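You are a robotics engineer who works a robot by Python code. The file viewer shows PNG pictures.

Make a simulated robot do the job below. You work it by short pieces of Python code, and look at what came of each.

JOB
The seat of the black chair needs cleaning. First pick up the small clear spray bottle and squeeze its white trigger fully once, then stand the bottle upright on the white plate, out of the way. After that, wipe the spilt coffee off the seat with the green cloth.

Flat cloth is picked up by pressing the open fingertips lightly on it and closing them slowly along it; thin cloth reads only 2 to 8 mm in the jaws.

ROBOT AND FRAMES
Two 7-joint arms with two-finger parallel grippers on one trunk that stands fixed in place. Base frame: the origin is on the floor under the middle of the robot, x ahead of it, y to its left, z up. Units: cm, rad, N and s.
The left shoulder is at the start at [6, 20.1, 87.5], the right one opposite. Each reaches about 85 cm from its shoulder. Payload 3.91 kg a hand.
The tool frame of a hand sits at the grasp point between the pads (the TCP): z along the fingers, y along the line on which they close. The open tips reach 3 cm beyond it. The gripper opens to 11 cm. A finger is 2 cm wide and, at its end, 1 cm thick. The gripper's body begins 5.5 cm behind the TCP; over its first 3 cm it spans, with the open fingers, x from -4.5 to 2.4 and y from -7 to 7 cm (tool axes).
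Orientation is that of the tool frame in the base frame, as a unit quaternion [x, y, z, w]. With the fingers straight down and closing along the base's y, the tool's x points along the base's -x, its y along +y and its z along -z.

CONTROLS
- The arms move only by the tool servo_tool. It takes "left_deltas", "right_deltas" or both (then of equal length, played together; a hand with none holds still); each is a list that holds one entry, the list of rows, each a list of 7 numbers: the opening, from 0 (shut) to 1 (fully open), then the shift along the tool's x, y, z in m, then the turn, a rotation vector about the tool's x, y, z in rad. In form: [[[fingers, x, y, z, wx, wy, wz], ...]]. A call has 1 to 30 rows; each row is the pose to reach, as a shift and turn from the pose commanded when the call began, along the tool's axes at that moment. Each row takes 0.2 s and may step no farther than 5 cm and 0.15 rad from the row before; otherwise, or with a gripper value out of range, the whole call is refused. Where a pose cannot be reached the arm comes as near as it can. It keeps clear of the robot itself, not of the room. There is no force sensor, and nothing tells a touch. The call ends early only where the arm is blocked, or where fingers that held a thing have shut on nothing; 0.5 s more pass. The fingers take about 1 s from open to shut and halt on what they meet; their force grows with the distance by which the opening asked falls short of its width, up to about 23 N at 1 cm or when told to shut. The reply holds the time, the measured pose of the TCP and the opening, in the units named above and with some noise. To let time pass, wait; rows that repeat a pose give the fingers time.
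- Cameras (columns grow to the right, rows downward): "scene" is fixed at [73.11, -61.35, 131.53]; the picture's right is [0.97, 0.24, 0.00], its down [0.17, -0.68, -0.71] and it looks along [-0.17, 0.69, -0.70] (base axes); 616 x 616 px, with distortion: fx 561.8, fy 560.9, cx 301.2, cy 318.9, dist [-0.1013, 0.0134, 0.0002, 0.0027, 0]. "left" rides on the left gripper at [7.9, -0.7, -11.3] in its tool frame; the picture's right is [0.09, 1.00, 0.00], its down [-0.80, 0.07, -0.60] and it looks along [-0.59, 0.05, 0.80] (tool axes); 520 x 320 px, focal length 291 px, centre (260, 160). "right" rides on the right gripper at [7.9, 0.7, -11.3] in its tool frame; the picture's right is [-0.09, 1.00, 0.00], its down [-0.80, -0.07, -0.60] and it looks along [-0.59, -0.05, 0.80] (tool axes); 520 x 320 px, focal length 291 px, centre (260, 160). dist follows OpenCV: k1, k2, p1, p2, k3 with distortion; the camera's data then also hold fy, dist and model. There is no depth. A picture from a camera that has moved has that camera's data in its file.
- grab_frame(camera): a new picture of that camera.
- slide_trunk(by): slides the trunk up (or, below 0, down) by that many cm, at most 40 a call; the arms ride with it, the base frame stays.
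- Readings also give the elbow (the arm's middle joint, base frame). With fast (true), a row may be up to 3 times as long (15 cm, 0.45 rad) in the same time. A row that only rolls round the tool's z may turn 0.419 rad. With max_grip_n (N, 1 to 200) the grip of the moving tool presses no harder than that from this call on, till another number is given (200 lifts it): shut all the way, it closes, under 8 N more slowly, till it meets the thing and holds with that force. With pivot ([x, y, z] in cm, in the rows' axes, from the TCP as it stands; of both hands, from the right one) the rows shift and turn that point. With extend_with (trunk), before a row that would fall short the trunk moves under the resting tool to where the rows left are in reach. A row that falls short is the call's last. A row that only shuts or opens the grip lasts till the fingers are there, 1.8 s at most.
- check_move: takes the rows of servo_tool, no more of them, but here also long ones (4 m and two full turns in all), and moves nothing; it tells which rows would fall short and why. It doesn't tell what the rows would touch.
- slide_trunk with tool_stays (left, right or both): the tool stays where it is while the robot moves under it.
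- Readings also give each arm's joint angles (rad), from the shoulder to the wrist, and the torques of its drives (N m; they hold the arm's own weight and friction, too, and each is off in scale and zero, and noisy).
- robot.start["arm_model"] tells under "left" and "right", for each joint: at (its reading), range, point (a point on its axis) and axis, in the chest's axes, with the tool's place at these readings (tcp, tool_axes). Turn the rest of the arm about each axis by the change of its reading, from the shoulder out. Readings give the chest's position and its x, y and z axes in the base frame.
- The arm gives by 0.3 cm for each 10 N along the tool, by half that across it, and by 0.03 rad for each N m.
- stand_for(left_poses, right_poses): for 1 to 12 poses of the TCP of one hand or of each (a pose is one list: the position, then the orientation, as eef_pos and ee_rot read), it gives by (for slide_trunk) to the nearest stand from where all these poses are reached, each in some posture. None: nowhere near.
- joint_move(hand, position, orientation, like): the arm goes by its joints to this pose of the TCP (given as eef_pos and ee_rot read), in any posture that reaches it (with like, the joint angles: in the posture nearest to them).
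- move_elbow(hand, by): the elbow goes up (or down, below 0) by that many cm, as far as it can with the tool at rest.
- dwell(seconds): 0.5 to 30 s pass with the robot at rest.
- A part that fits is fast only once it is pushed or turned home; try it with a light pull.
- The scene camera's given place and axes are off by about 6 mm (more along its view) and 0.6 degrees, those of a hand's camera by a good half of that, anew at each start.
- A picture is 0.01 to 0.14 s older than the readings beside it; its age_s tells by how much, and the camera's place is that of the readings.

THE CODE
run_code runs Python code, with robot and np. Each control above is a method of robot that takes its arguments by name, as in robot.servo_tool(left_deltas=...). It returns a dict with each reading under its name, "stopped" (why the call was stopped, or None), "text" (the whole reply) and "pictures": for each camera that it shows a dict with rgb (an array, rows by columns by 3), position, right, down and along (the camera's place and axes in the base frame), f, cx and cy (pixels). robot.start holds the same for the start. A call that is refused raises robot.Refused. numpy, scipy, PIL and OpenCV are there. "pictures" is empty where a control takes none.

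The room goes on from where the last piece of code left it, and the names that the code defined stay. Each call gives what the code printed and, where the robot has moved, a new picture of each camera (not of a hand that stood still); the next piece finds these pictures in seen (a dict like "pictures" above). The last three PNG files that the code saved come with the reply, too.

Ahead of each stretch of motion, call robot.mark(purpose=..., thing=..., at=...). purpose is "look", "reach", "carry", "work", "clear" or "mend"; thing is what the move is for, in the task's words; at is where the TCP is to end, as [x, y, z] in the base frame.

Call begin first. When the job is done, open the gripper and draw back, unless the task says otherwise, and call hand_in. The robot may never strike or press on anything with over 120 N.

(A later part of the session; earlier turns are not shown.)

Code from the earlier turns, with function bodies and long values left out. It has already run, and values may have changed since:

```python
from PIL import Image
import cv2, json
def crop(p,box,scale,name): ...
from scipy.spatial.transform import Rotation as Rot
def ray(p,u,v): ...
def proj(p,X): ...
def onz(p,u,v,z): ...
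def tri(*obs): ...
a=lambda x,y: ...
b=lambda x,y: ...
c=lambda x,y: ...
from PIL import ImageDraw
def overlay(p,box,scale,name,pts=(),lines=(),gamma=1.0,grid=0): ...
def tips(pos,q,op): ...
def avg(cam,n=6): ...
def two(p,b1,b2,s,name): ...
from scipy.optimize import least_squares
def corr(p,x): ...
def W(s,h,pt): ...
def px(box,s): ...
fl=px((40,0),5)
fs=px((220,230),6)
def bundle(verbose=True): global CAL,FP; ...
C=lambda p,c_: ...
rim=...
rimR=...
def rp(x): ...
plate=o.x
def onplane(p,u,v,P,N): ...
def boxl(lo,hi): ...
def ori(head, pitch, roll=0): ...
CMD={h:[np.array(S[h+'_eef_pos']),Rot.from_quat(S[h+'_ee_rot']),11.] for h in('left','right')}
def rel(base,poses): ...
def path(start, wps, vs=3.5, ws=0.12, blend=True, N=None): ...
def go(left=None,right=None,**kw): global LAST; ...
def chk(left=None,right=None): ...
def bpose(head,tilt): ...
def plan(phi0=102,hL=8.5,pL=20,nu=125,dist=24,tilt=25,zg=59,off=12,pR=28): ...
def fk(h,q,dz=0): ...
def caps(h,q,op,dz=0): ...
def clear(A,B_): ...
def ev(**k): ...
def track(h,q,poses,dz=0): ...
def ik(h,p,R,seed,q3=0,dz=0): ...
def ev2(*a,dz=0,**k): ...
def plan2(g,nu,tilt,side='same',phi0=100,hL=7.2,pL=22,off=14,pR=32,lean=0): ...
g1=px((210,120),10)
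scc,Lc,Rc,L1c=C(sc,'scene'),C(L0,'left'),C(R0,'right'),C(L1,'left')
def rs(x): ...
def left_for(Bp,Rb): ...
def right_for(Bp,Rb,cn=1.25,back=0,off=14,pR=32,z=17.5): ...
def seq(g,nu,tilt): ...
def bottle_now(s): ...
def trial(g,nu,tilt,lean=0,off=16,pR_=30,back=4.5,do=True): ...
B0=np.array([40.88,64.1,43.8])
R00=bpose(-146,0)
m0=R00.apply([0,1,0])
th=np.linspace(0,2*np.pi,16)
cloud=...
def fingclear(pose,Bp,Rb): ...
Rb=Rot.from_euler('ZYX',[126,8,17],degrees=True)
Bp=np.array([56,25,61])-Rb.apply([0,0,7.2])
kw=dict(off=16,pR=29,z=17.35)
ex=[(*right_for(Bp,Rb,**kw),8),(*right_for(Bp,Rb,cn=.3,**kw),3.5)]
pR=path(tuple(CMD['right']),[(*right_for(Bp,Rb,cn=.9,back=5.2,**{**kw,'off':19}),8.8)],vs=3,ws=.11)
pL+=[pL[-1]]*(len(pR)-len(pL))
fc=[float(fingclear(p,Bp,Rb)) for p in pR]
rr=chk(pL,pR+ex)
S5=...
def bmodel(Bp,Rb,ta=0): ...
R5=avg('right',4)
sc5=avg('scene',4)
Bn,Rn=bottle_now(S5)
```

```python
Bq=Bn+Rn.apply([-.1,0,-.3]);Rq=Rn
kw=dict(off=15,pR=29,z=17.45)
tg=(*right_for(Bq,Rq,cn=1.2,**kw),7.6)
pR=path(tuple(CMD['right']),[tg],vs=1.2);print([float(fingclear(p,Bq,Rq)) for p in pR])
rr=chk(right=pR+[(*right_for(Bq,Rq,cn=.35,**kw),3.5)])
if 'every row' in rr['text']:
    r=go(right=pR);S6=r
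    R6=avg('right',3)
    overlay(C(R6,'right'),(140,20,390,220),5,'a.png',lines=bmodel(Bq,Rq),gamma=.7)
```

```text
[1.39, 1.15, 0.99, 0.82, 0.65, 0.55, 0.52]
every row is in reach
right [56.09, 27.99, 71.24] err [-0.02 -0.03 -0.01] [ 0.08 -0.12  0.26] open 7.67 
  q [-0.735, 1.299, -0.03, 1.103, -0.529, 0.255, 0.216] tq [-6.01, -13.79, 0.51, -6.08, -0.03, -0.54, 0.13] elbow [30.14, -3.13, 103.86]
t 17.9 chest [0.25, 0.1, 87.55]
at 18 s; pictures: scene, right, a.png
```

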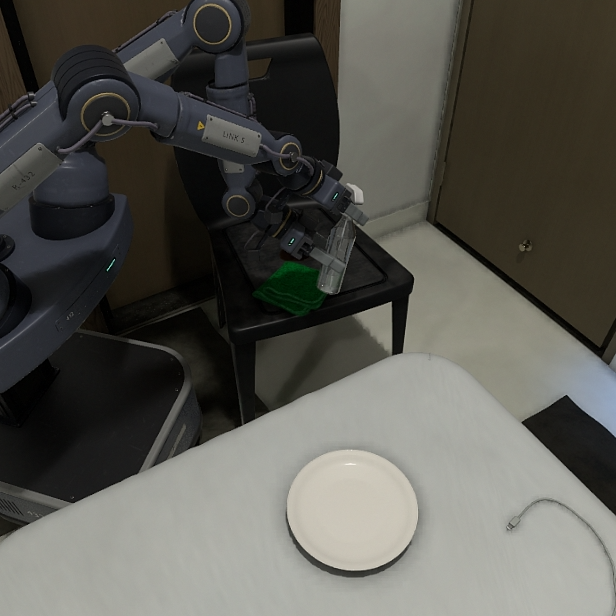

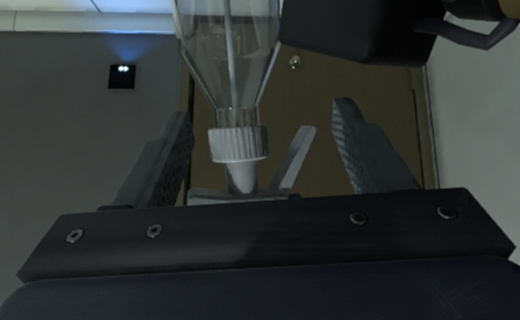

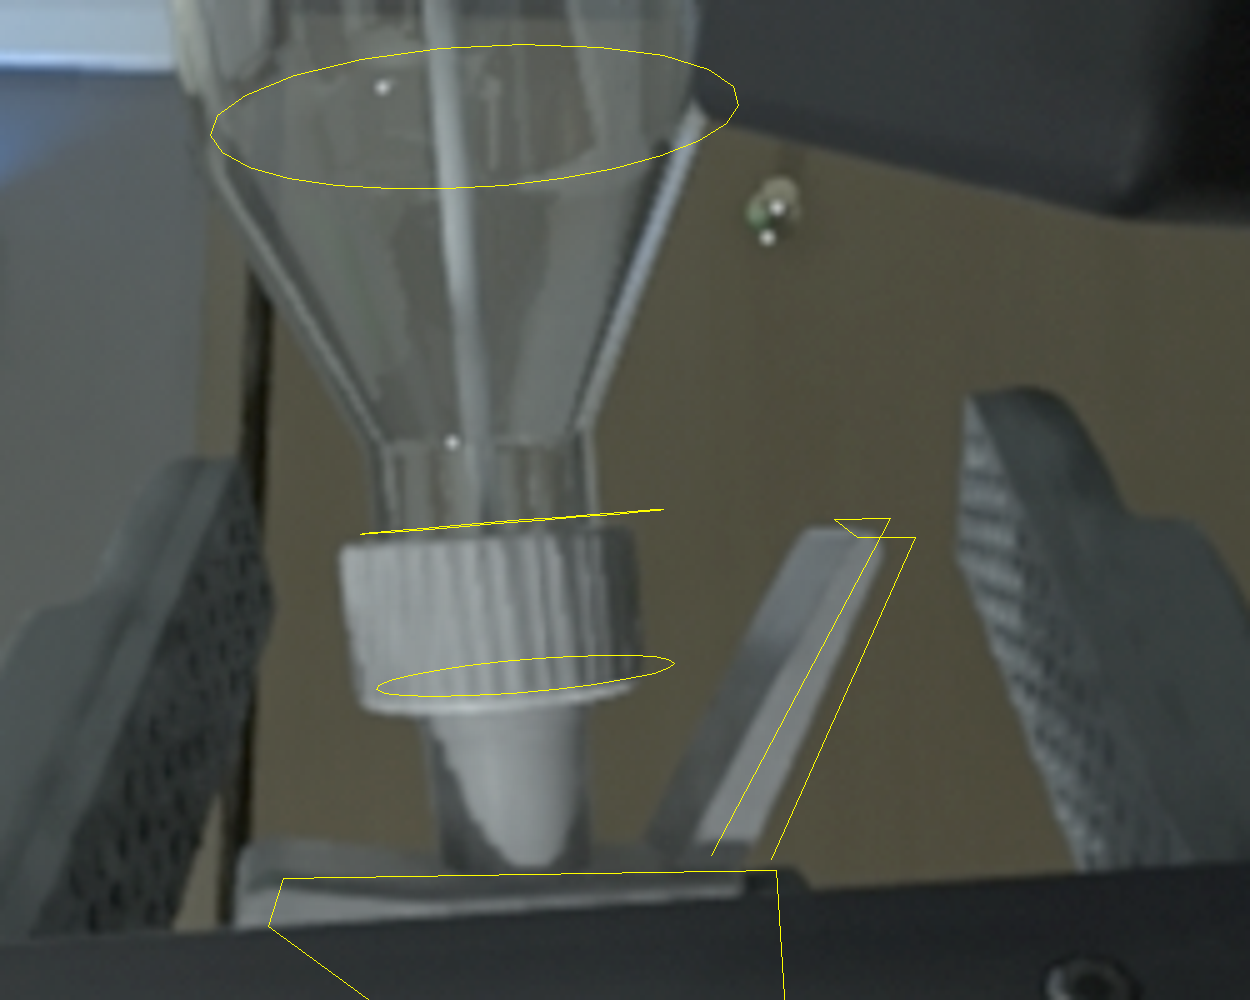

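```python
rows=[(*right_for(Bq,Rq,cn=c_,**kw),o_) for c_,o_ in((1.15,6.4),(1.12,5.6),(1.08,5.1),(.95,4.6),(.75,4.1),(.55,3.5),(.42,2.6),(.38,2.0),(.38,2.0))]
robot.mark(purpose='work',thing='white trigger of the spray bottle',at=[float(v) for v in rows[-1][0]])
r=go(right=rows);S7=r;print(r['left_eef_pos'],r['left_opening'],r['left_joint torques'])
R7=avg('right',3)
overlay(C(R7,'right'),(140,20,390,220),5,'a.png',gamma=.6)
```

```text
right [56.64, 27.54, 71.46] err [-0.1   0.05  0.16] [0.13 0.23 0.05] open 3.79 
  q [-0.716, 1.299, -0.016, 1.096, -0.527, 0.264, 0.202] tq [-5.19, -14.05, 0.04, -7.21, -0.23, -0.46, -0.02] elbow [30.57, -3.32, 103.53]
t 20.7 chest [0.25, 0.1, 87.55]
[54.8, 25.06, 61.7] 4.92 [-6.42, -14.67, 0.66, -0.01, -0.1, -1.08, -0.14]
at 21 s; pictures: scene, right, a.png
```

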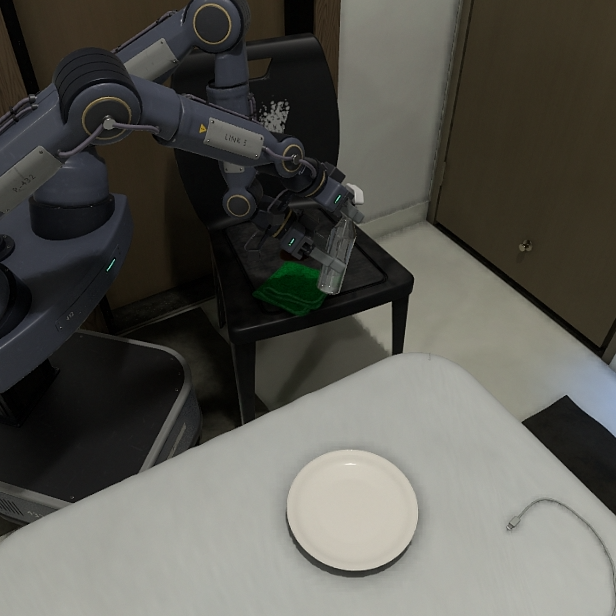

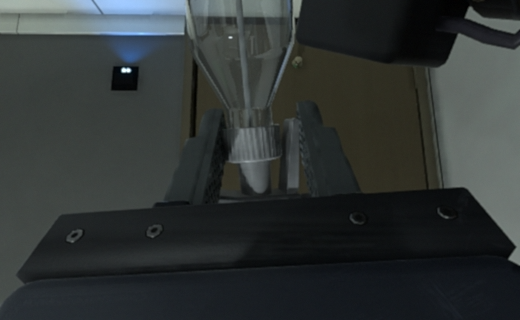

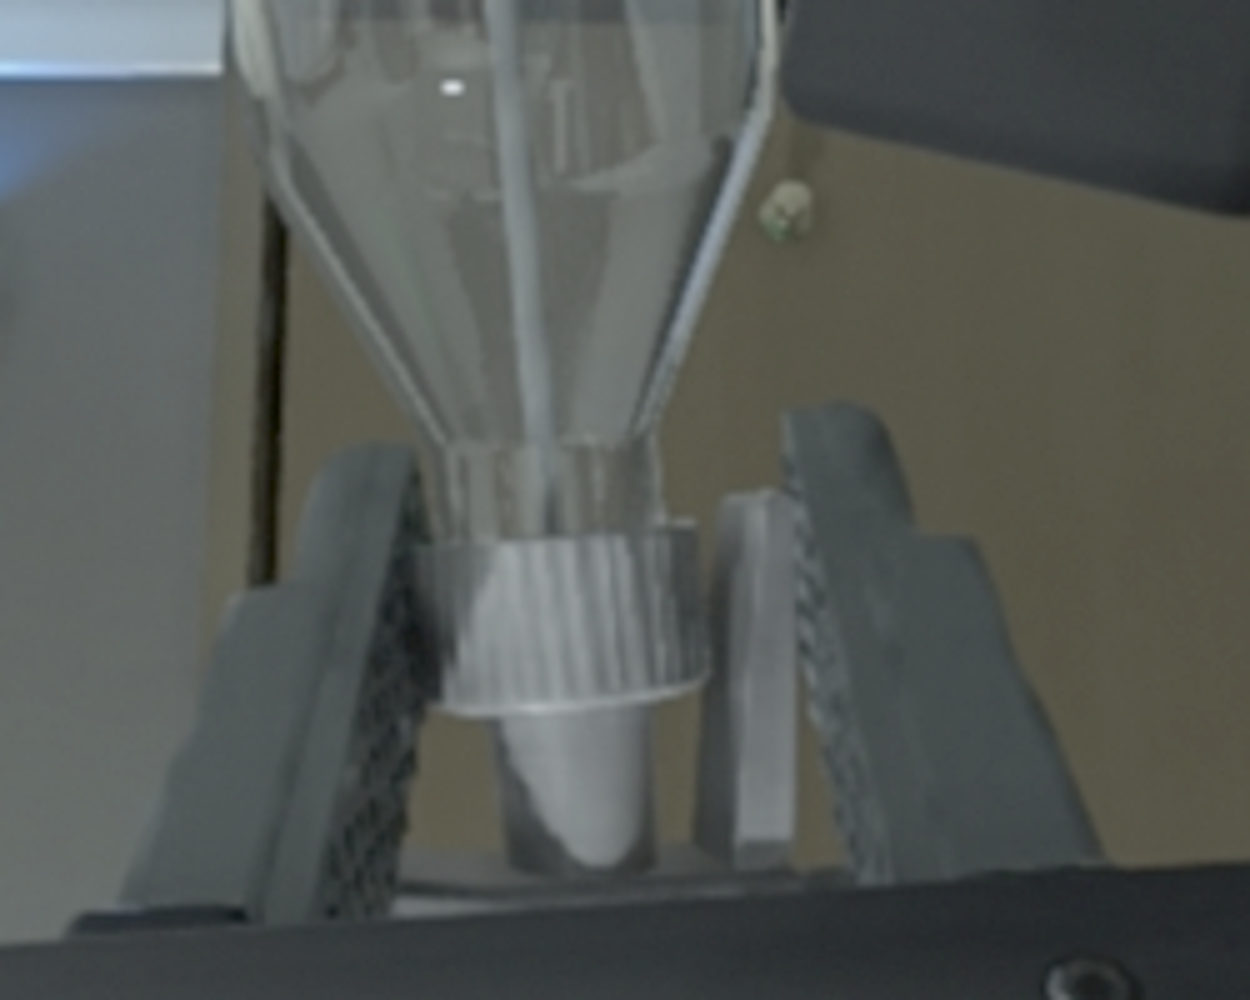

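```python
rel_rows=[(*right_for(Bq,Rq,cn=c_,**kw),o_) for c_,o_ in((.38,4.6),(.55,5.8),(.9,7.2),(1.1,8.6),(1.1,8.8))]
park=(np.array([47,-36,76.]),ori(30,75),11)
pR=rel_rows+path(rel_rows[-1],[(*right_for(Bq,Rq,cn=.9,back=6,**{**kw,'off':20}),8.8)],vs=1.6)[:-1]
pR2=path(pR[-1],[((49,10,79),ori(35,62),10),park],vs=4,ws=.12)
print([float(fingclear(p,Bq,Rq)) for p in pR+pR2[:5]],len(pR+pR2))
rr=chk(right=(pR+pR2)[:30])
if 'every row' in rr['text']:
    robot.mark(purpose='clear',thing='white trigger of the spray bottle',at=[float(v) for v in park[0]])
    r=go(right=pR+pR2);S8=r
```

```text
[0.07, 0.0, 0.35, 0.95, 1.04, 1.09, 1.18, 1.28, 1.33, 1.68, 3.01, 5.86, 8.68, 11.68, 14.61] 28
every row is in reach
right [46.97, -36.02, 76.09] err [-0.03 -0.02  0.09] [ 0.03 -0.11  0.17] open 10.76 
  q [0.408, 0.387, 0.031, 1.759, -0.183, 0.707, -0.827] tq [-5.19, -8.9, 0.88, -4.88, 0.11, -0.11, 0.2] elbow [17.54, -35.68, 115.53]
t 27.6 chest [0.16, -0.11, 87.59]
at 28 s; pictures: scene, right
```

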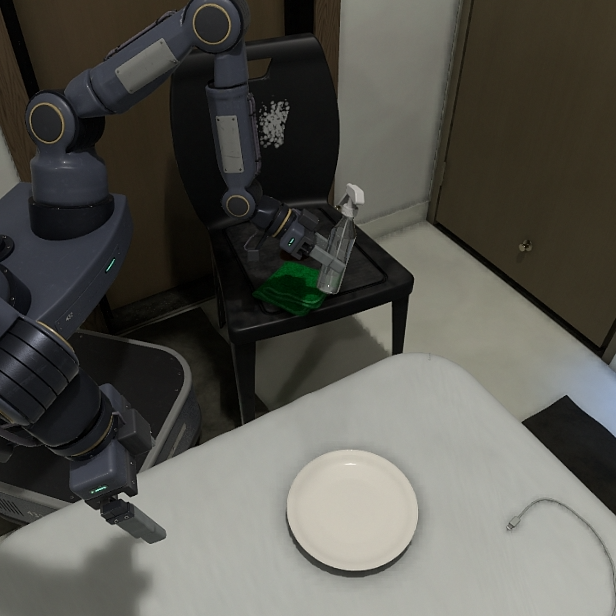

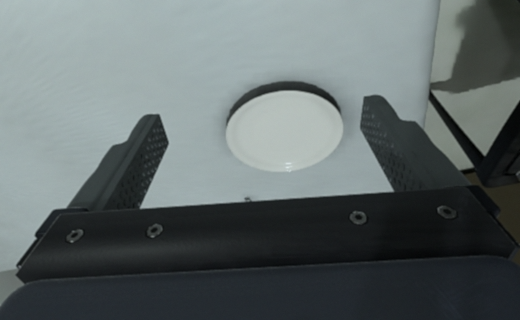

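```python
R8=avg('right',8);sc8=avg('scene',8)
def enh(p,box,s,name,lo,hi,lines=()):
    q=dict(p);q['rgb']=(np.clip((p['rgb'].astype(float)-lo)/(hi-lo),0,1)*255).astype(np.uint8);overlay(q,box,s,name,lines=lines)
th=np.linspace(0,2*np.pi,60)
circ=lambda c_,r_,z_:np.c_[c_[0]+r_*np.cos(th),c_[1]+r_*np.sin(th),th*0+z_]
enh(C(R8,'right'),(210,70,360,210),7,'a.png',120,215,lines=[circ(plate,plate[3],plate[2])])
enh(C(sc8,'scene'),(270,430,540,600),4,'b.png',150,215)
Bn,Rn=bottle_now(S8)
overlay(C(sc8,'scene'),(240,80,390,310),5,'c.png',lines=bmodel(Bn,Rn),gamma=.7)
```

```text
at 28 s; pictures: a.png, b.png, c.png
```

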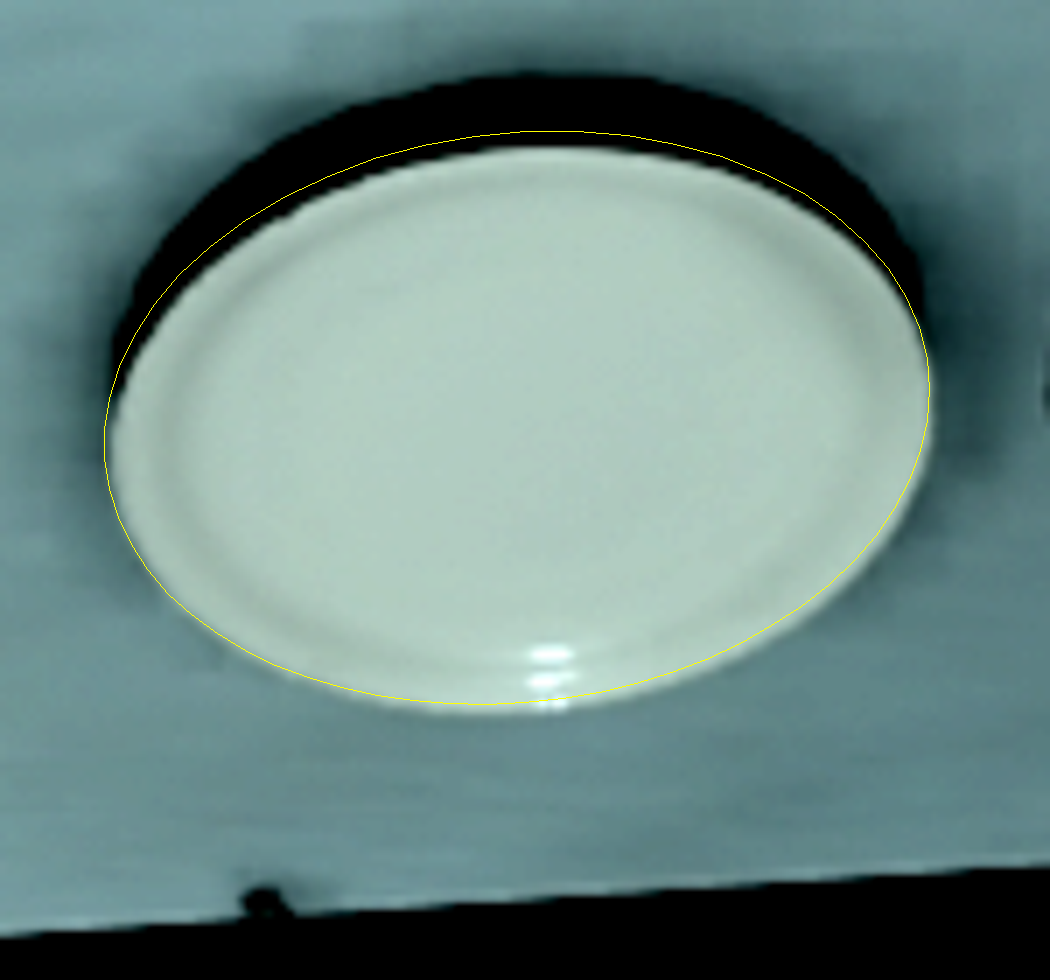

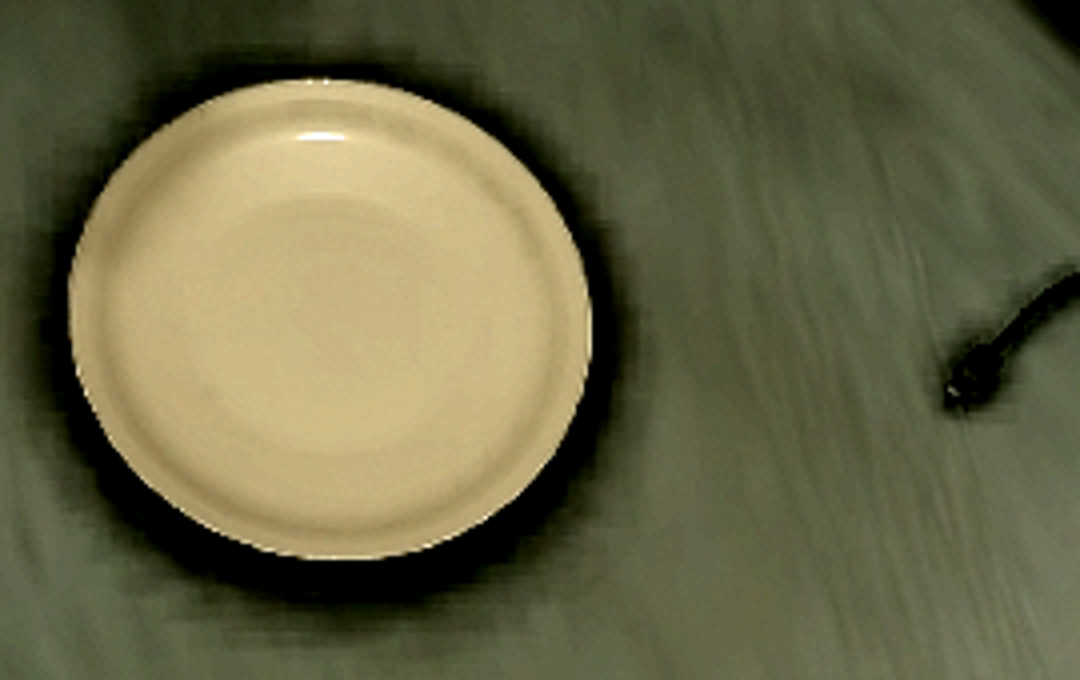

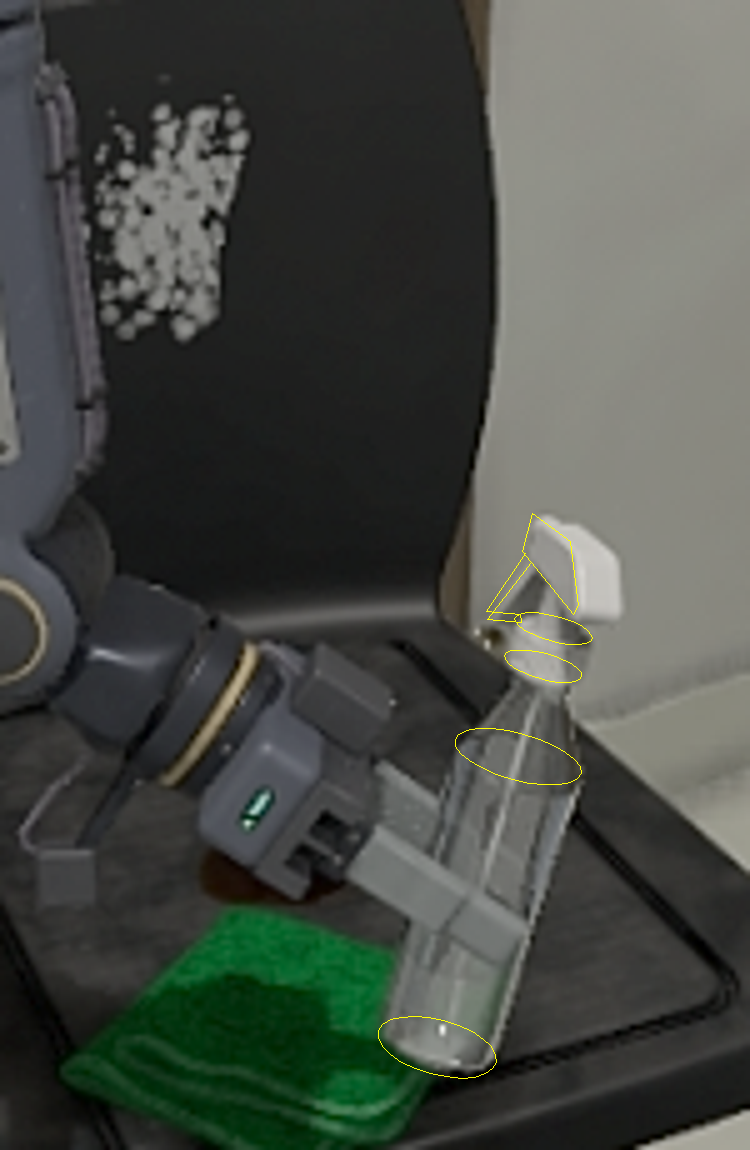

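```python
R8c=C(R8,'right');h8=px((210,70),7)
rimR8=[h8(*q) for q in((113,450),(170,315),(330,190),(550,146),(760,190),(890,290),(935,400),(880,550),(700,670),(480,714),(270,670),(160,590))]
def rp(x):
    return np.r_[[np.linalg.norm(onz(p,*q,x[2])[:2]-x[:2])-x[3] for p,l in((scc,rim),(Rc,rimR),(R8c,rimR8)) for q in l]]
o=least_squares(rp,plate);plate=o.x;print(plate,o.fun.std())
h9=px((270,430),4)
inner=[h9(*q) for q in((322,197),(335,452),(185,325),(475,325),(235,225),(425,420))]
o=least_squares(lambda x:[np.linalg.norm(onz(scc,*q,x[0])[:2]-plate[:2])-x[1] for q in inner],[49,5]);print(o.x,o.fun)
print('plug',tri((scc,*h9(958,398)),(R8c,*h8(262,900))))
zf=49.1
Rbp=bpose(-20+114,0);Bpl=np.array([plate[0]-.5,plate[1]+.2,zf])
gp,Rp=left_for(Bpl,Rbp);print(gp,Rp.apply([0,0,1]),'cam',gp+Rp.apply([8.7,-.7,-12.3]))
mid=(np.array([63,0,64.]),ori(-8,25),3)
pL=path(tuple(CMD['left']),[mid,(gp+[0,0.5,5.5],Rp,3),(gp+[0,0,2],Rp,3)],vs=3.2,ws=.1)
chk(pL+[(gp-[0,0,1],Rp,3)])
```

```text
[ 69.   -20.63  50.77  10.04] 0.12593577060822586
[49.12  5.47] [-0.12 -0.09  0.13  0.23 -0.06 -0.09]
plug (array([ 93.18, -17.43,  48.64]), [0.4, 0.4])
[ 67.2  -19.96  56.8 ] [ 0.87 -0.31 -0.37] cam [ 53.17 -15.64  53.34]
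every row is in reach
at 28 s; pictures: scene
```

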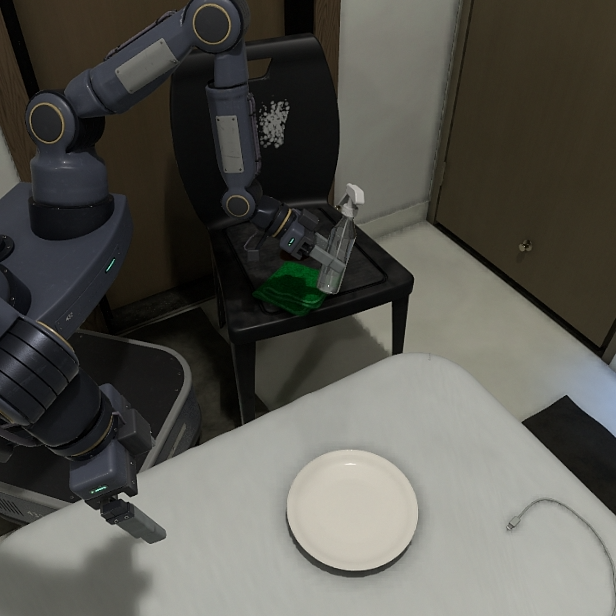

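```python
robot.mark(purpose='carry',thing='spray bottle',at=[float(v) for v in gp])
pL=path(tuple(CMD['left']),[mid,(gp+[0,0.5,5.5],Rp,3),(gp+[0,0,1.3],Rp,3)],vs=3.2,ws=.1)
r=go(pL);S9=r
R9=avg('right',4);sc9=avg('scene',4);Bn,Rn=bottle_now(r);print(Bn,Rn.apply([0,0,1]))
overlay(C(R9,'right'),(210,70,390,215),6,'a.png',lines=bmodel(Bn,Rn))
overlay(C(sc9,'scene'),(260,370,440,590),5,'b.png',lines=bmodel(Bn,Rn))
```

```text
left [67.35, -19.97, 58.09] err [ 0.15 -0.01 -0.01] [-0.04  0.18  0.2 ] open 4.92 
  q [-0.609, 1.731, -0.204, 0.874, 0.602, -0.534, -0.501] tq [-7.58, -21.41, 0.27, -4.27, -0.37, -1.18, -0.08] elbow [33.2, 0.5, 88.82]
t 32.2 chest [0.2, -0.07, 87.49]
[ 68.63 -20.44  50.39] [0. 0. 1.]
at 32 s; pictures: scene, left, a.png, b.png
```

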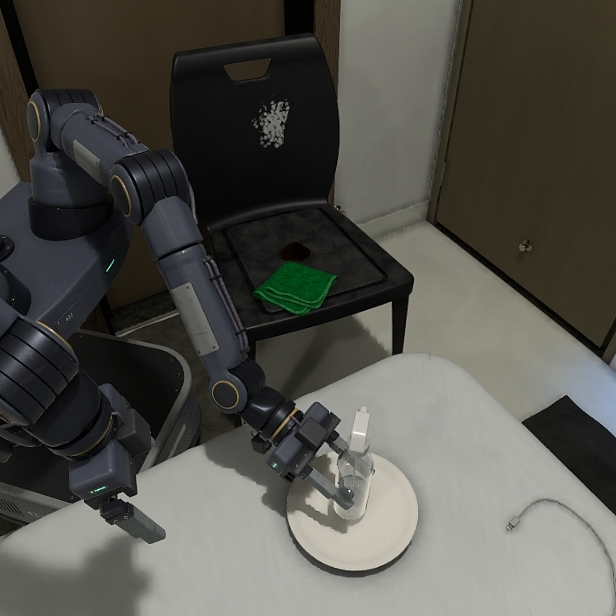

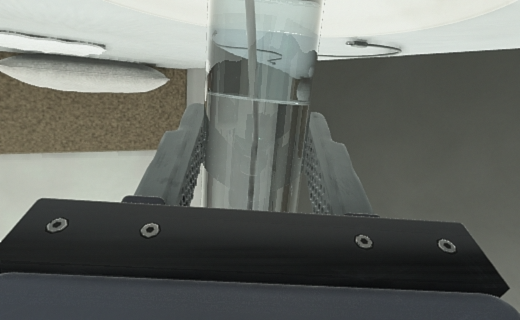

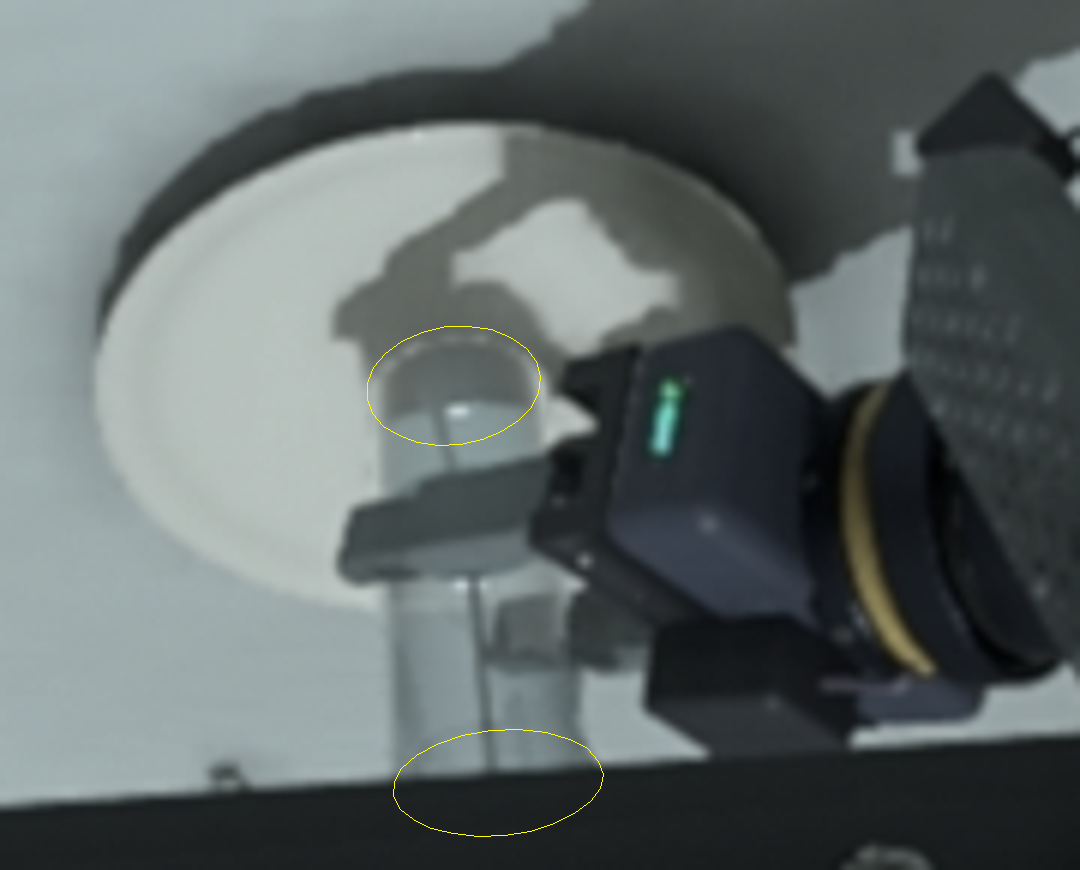

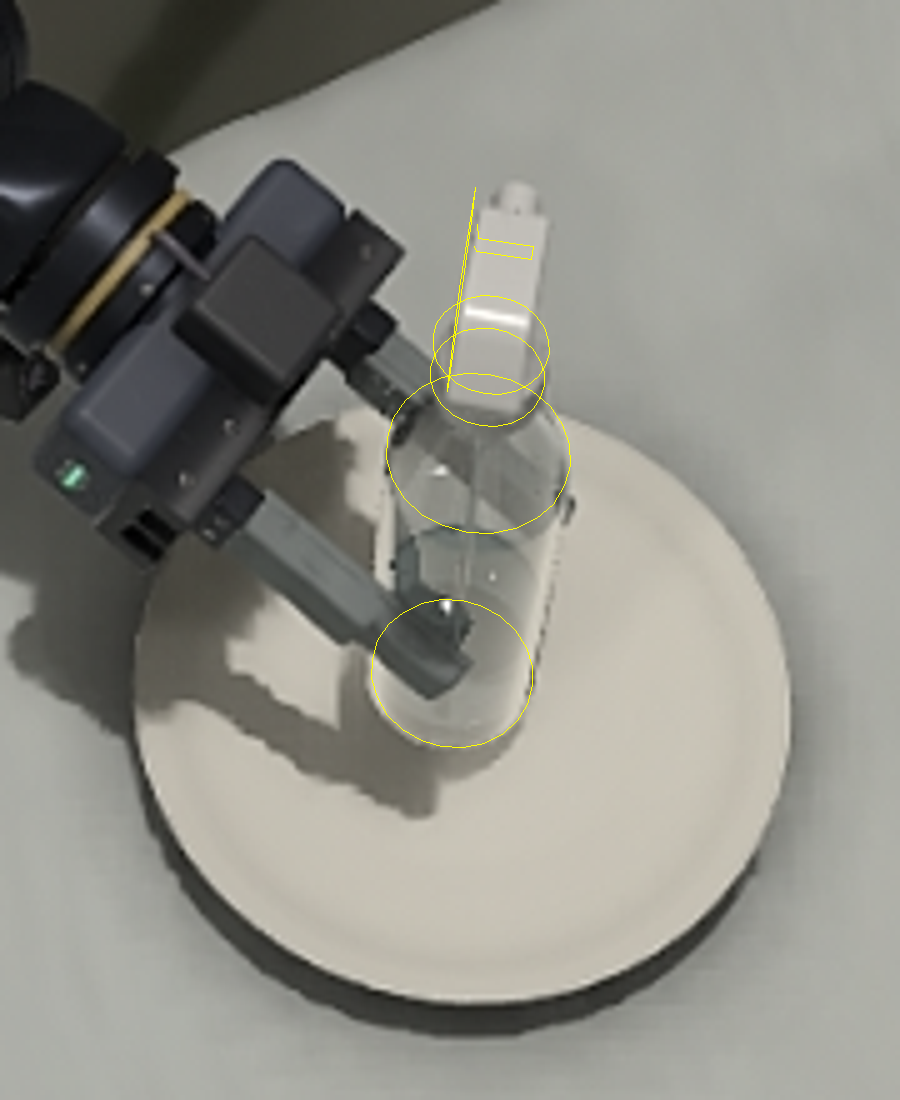

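```python
r=go([(gp+[0,0,dz],Rp,3) for dz in(.9,.45,.1,-.15,-.3)]);S10=r
R10=avg('right',4);sc10=avg('scene',4);Bn,Rn=bottle_now(r);print(Bn,Rn.apply([0,0,1]))
overlay(C(R10,'right'),(210,70,390,215),6,'a.png')
overlay(C(sc10,'scene'),(260,370,440,590),5,'b.png')
```

```text
left [67.3, -19.93, 57.13] err [0.1  0.03 0.63] [-0.22 -0.27  0.12] open 4.92 
  q [-0.599, 1.766, -0.204, 0.843, 0.59, -0.546, -0.49] tq [-5.6, -13.27, 0.49, -1.26, -0.01, 0.4, -0.08] elbow [33.59, 0.39, 87.9]
t 33.4 chest [0.15, -0.2, 87.64]
[ 68.64 -20.43  49.44] [-0.  0.  1.]
at 33 s; pictures: scene, left, a.png, b.png
```

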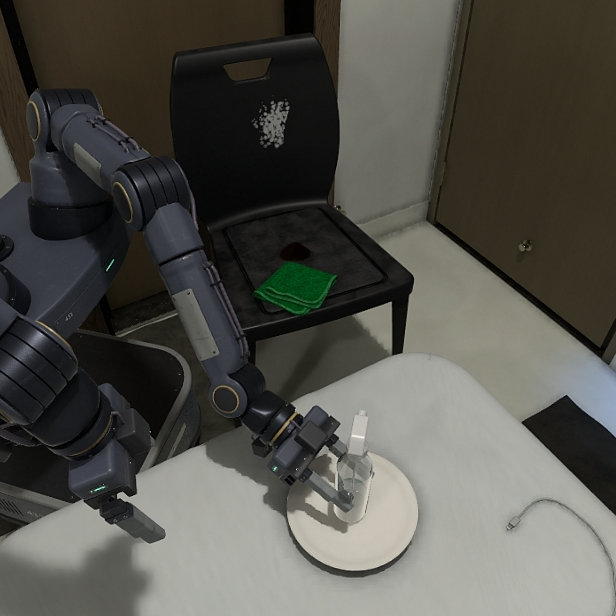

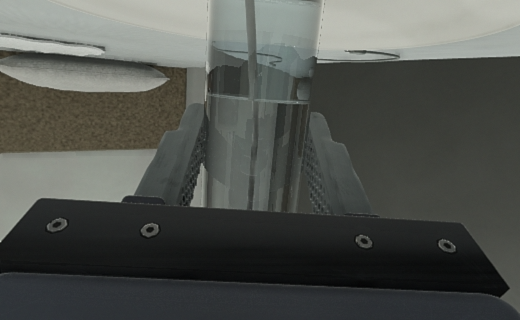

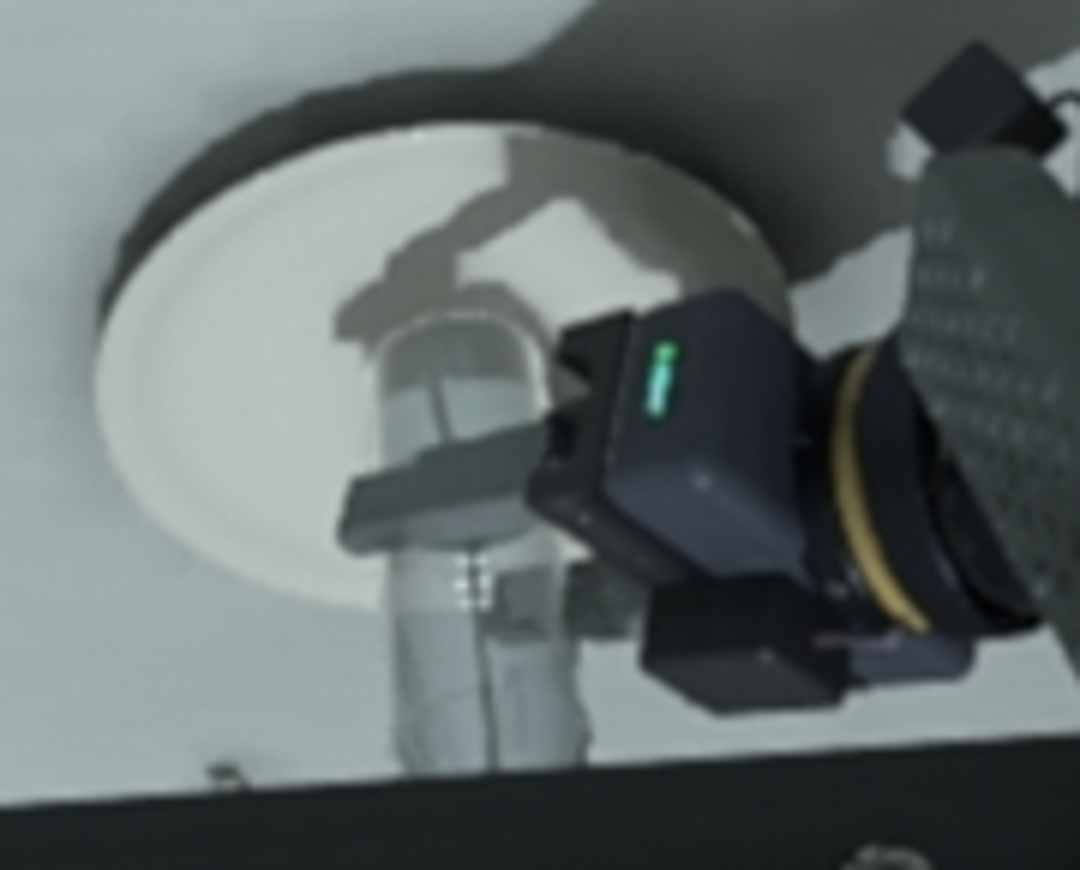

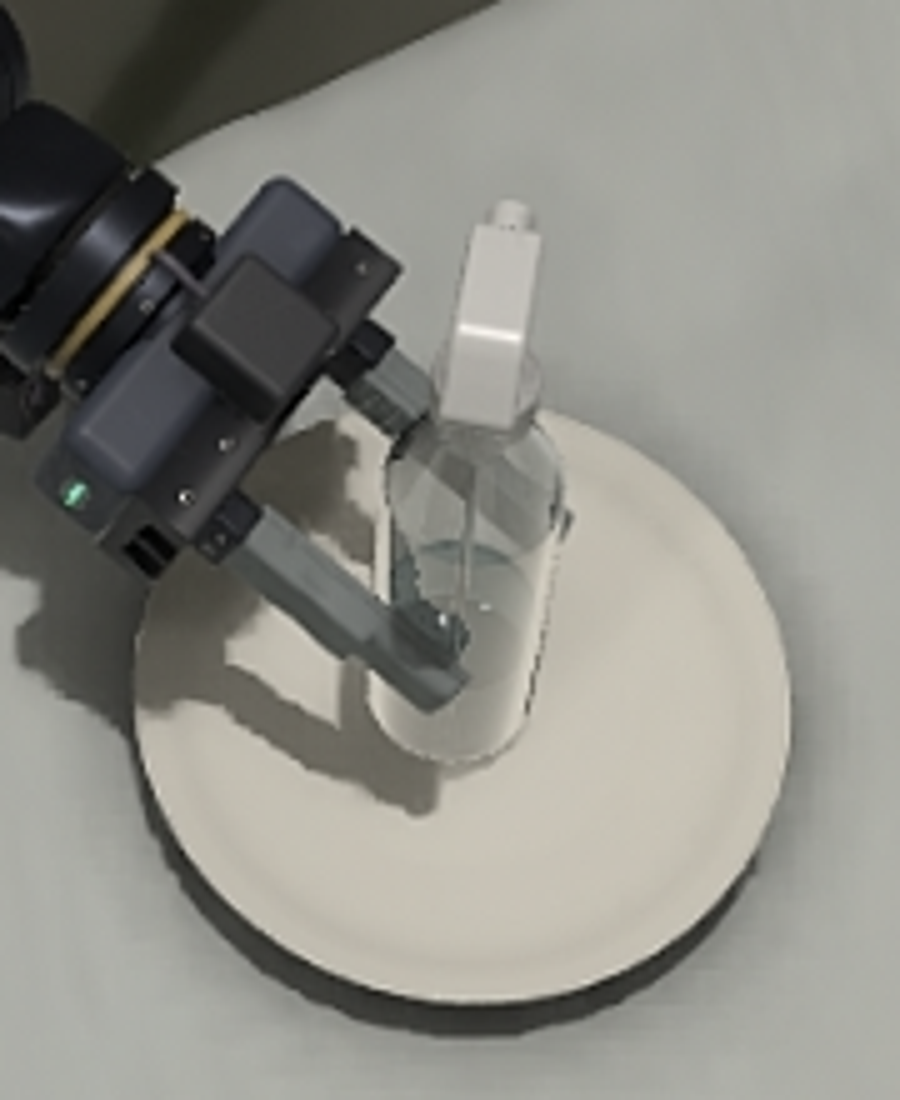

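```python
g3=gp+[0,0,.3]
op=[(gp+[0,0,.1],Rp,4.6),(g3,Rp,5.6),(g3,Rp,7),(g3,Rp,8.5),(g3,Rp,8.5)]
back=(g3-Rp.apply([0,0,8.5])+[0,0,.5],Rp,8.5)
cc=np.array([45.8,33.6,0]);RC=ori(-8,90)
full=path(op[-1],[back,((52,5,63),ori(-12,52),8.5),(cc+[0,-2,59],RC,8),(cc+[0,0,54],RC,8)],vs=3.2,ws=.11)
print(len(full))
rr=chk((op+full)[:30])
if 'every row' in rr['text']:
    robot.mark(purpose='clear',thing='spray bottle',at=[float(v) for v in back[0]])
    r=go(op+path(op[-1],[back],vs=2.5))
```

```text
23
every row is in reach
left [59.81, -17.32, 60.9] err [ 0.03 -0.03  0.12] [0.09 0.   0.16] open 8.55 
  q [-0.679, 1.536, -0.164, 1.337, 0.496, -0.782, -0.353] tq [-6.76, -17.98, 0.37, -2.6, -0.2, -1.0, -0.13] elbow [32.41, 0.45, 96.2]
t 36.7 chest [0.18, -0.2, 87.61]
at 37 s; pictures: scene, left
```

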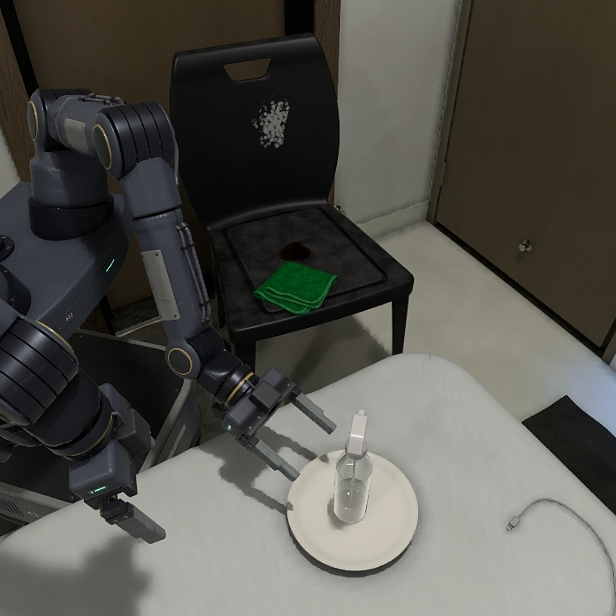

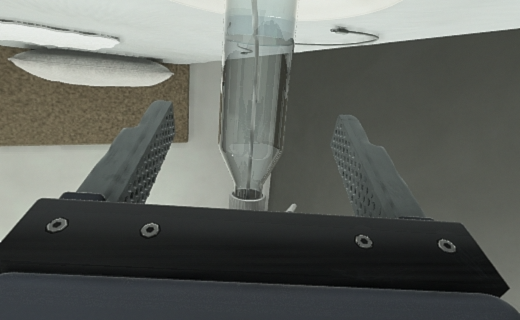

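```python
q0=np.array(r['left_joint angles']);RC=ori(-5,90);pc=cc+[0,0,55]
qc,e=ik('left',pc,RC,[.3,.9,0,1.6,0,.3,.3],q3=-.15);print(qc,e)
cr=caps('right',r['right_joint angles'],11)
botc=[('bottle',np.array([68.6,-20.4,51]),np.array([68.6,-20.4,69]),4)]
ok=True
for t in np.linspace(0,1,9):
    q=q0*(1-t)+qc*t;cs=caps('left',q,8.5);zz=min(min(c_[1][2],c_[2][2])-c_[3] for c_ in cs);print(fk('left',q)[0],clear(cs,botc)[0],clear(cs,cr)[0],round(zz,1));ok&=zz>51
if ok:
    robot.mark(purpose='reach',thing='green cloth',at=[45.8,33.6,47.3])
    r=robot.joint_move(hand='left',position=[float(v) for v in pc],orientation=[float(v) for v in RC.as_quat()],like=[float(v) for v in qc])
    print(r['text']);CMD['left']=[pc,RC,8.5];S11=r
```

```text
[ 0.29  0.94 -0.15  1.67 -0.48  0.45 -0.03] 0.0
[ 59.77 -17.24  60.85] 3.6 12.9 55.2
[ 61.66 -12.47  59.69] 2.1 17.4 55.9
[62.62 -6.97 58.47] 5.0 22.5 55.7
[62.56 -0.84 57.25] 10.6 27.9 54.2
[61.42  5.78 56.14] 17.2 29.2 52.8
[59.15 12.73 55.23] 24.6 29.3 51.7
[55.76 19.83 54.65] 32.5 29.3 51.0
[51.28 26.85 54.53] 40.5 29.3 51.0
[45.8 33.6 55. ] 47.8 29.3 51.6
at 37 s; pictures: none, as the robot has not moved
```

```python
pc=cc+[0,0,56]
robot.mark(purpose='reach',thing='green cloth',at=[45.8,33.6,47.3])
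r=robot.joint_move(hand='left',position=[float(v) for v in pc],orientation=[float(v) for v in RC.as_quat()],like=[float(v) for v in qc])
print(r['text']);CMD['left']=[pc,RC,8.5];S11=r
L11=avg('left',4);sc11=avg('scene',4)
overlay(L11,(0,0,520,230),2.4,'a.png',gamma=.7)
```

```text
time: 39.8
left_eef_pos: [45.77, 33.58, 56.01]
left_ee_rot: [0.043, 0.999, -0.002, 0.002]
left_opening: 8.55
left_joint angles: [0.283, 0.909, -0.154, 1.688, -0.463, 0.461, -0.051]
left_joint torques: [-7.16, -14.58, 1.15, -1.01, -0.09, -0.19, -0.05]
left_elbow: [31.81, 33.97, 104.75]
right_eef_pos: [46.96, -36.0, 76.03]
right_ee_rot: [-0.258, 0.957, 0.034, 0.128]
right_opening: 10.76
right_joint angles: [0.407, 0.386, 0.03, 1.763, -0.183, 0.707, -0.826]
right_joint torques: [-4.49, -9.11, 1.18, -5.11, 0.18, -0.08, 0.14]
right_elbow: [17.72, -35.67, 115.34]
trunk travel left (down, up): [-31.9, 27.1]
chest position: [0.2, -0.03, 87.36]
chest axes: [[1.0, 0.0, -0.002], [0.0, 1.0, 0.0001], [0.002, -0.0001, 1.0]]
at 40 s; pictures: scene, left, a.png
```

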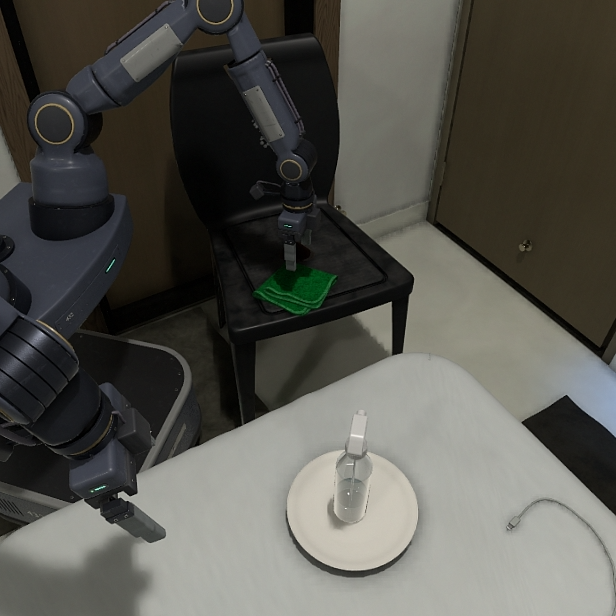

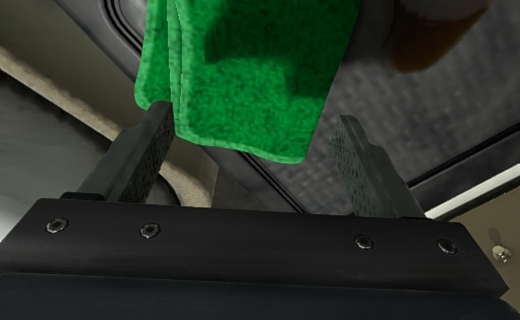

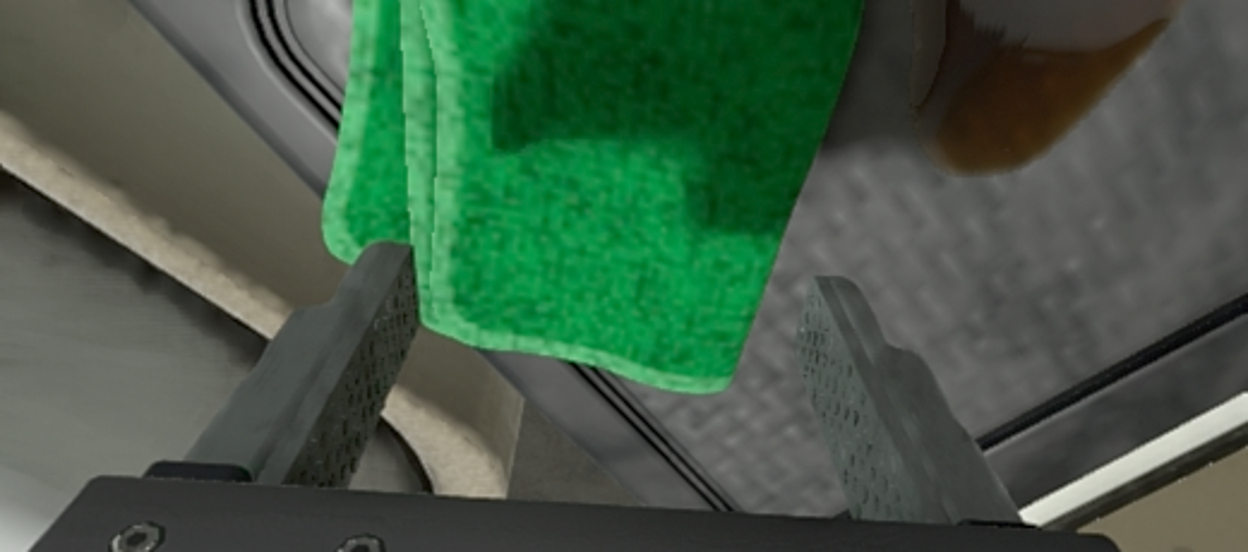

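```python
def topview(p,z=43.9,box=(25,15,70,65),s=16,gamma=.6):
    xs=np.arange(box[0],box[2],1/s);ys=np.arange(box[3],box[1],-1/s);X,Y=np.meshgrid(xs,ys)
    uv=proj(p,np.c_[X.ravel(),Y.ravel(),np.full(X.size,z)]).reshape(*X.shape,2).astype(np.float32)
    im=cv2.remap(p['rgb'],uv[...,0],uv[...,1],cv2.INTER_CUBIC);im=(255*(im/255.)**gamma).astype(np.uint8)
    im=Image.fromarray(im);d=ImageDraw.Draw(im)
    for x in range(box[0],box[2],5):
        d.text(((x-box[0])*s+2,2),str(x),fill=(255,255,0))
        for y in range(box[1],box[3],5):
            u,v=(x-box[0])*s,(box[3]-y)*s;d.ellipse([u-1,v-1,u+1,v+1],fill=(255,255,0))
    for y in range(box[1],box[3],5): d.text((2,(box[3]-y)*s-12),str(y),fill=(255,255,0))
    return im
def side(ims,name):
    im=Image.new('RGB',(sum(i.width for i in ims),ims[0].height));x=0
    for i in ims: im.paste(i,(x,0));x+=i.width
    im.save(name)
L11c=C(L11,'left')
side([topview(Lc,45.5),topview(L11c,45.5)],'a.png');side([topview(Lc),topview(C(sc10,'scene'))],'b.png')
k=px((0,0),2.4)
print(tri((L11c,*k(728,390)),(Lc,*fl(636,568)),(scc,*fs(706,275))))
```

```text
(array([54.16, 37.96, 45.35]), [0.16, 0.15, 0.09])
at 40 s; pictures: a.png, b.png
```

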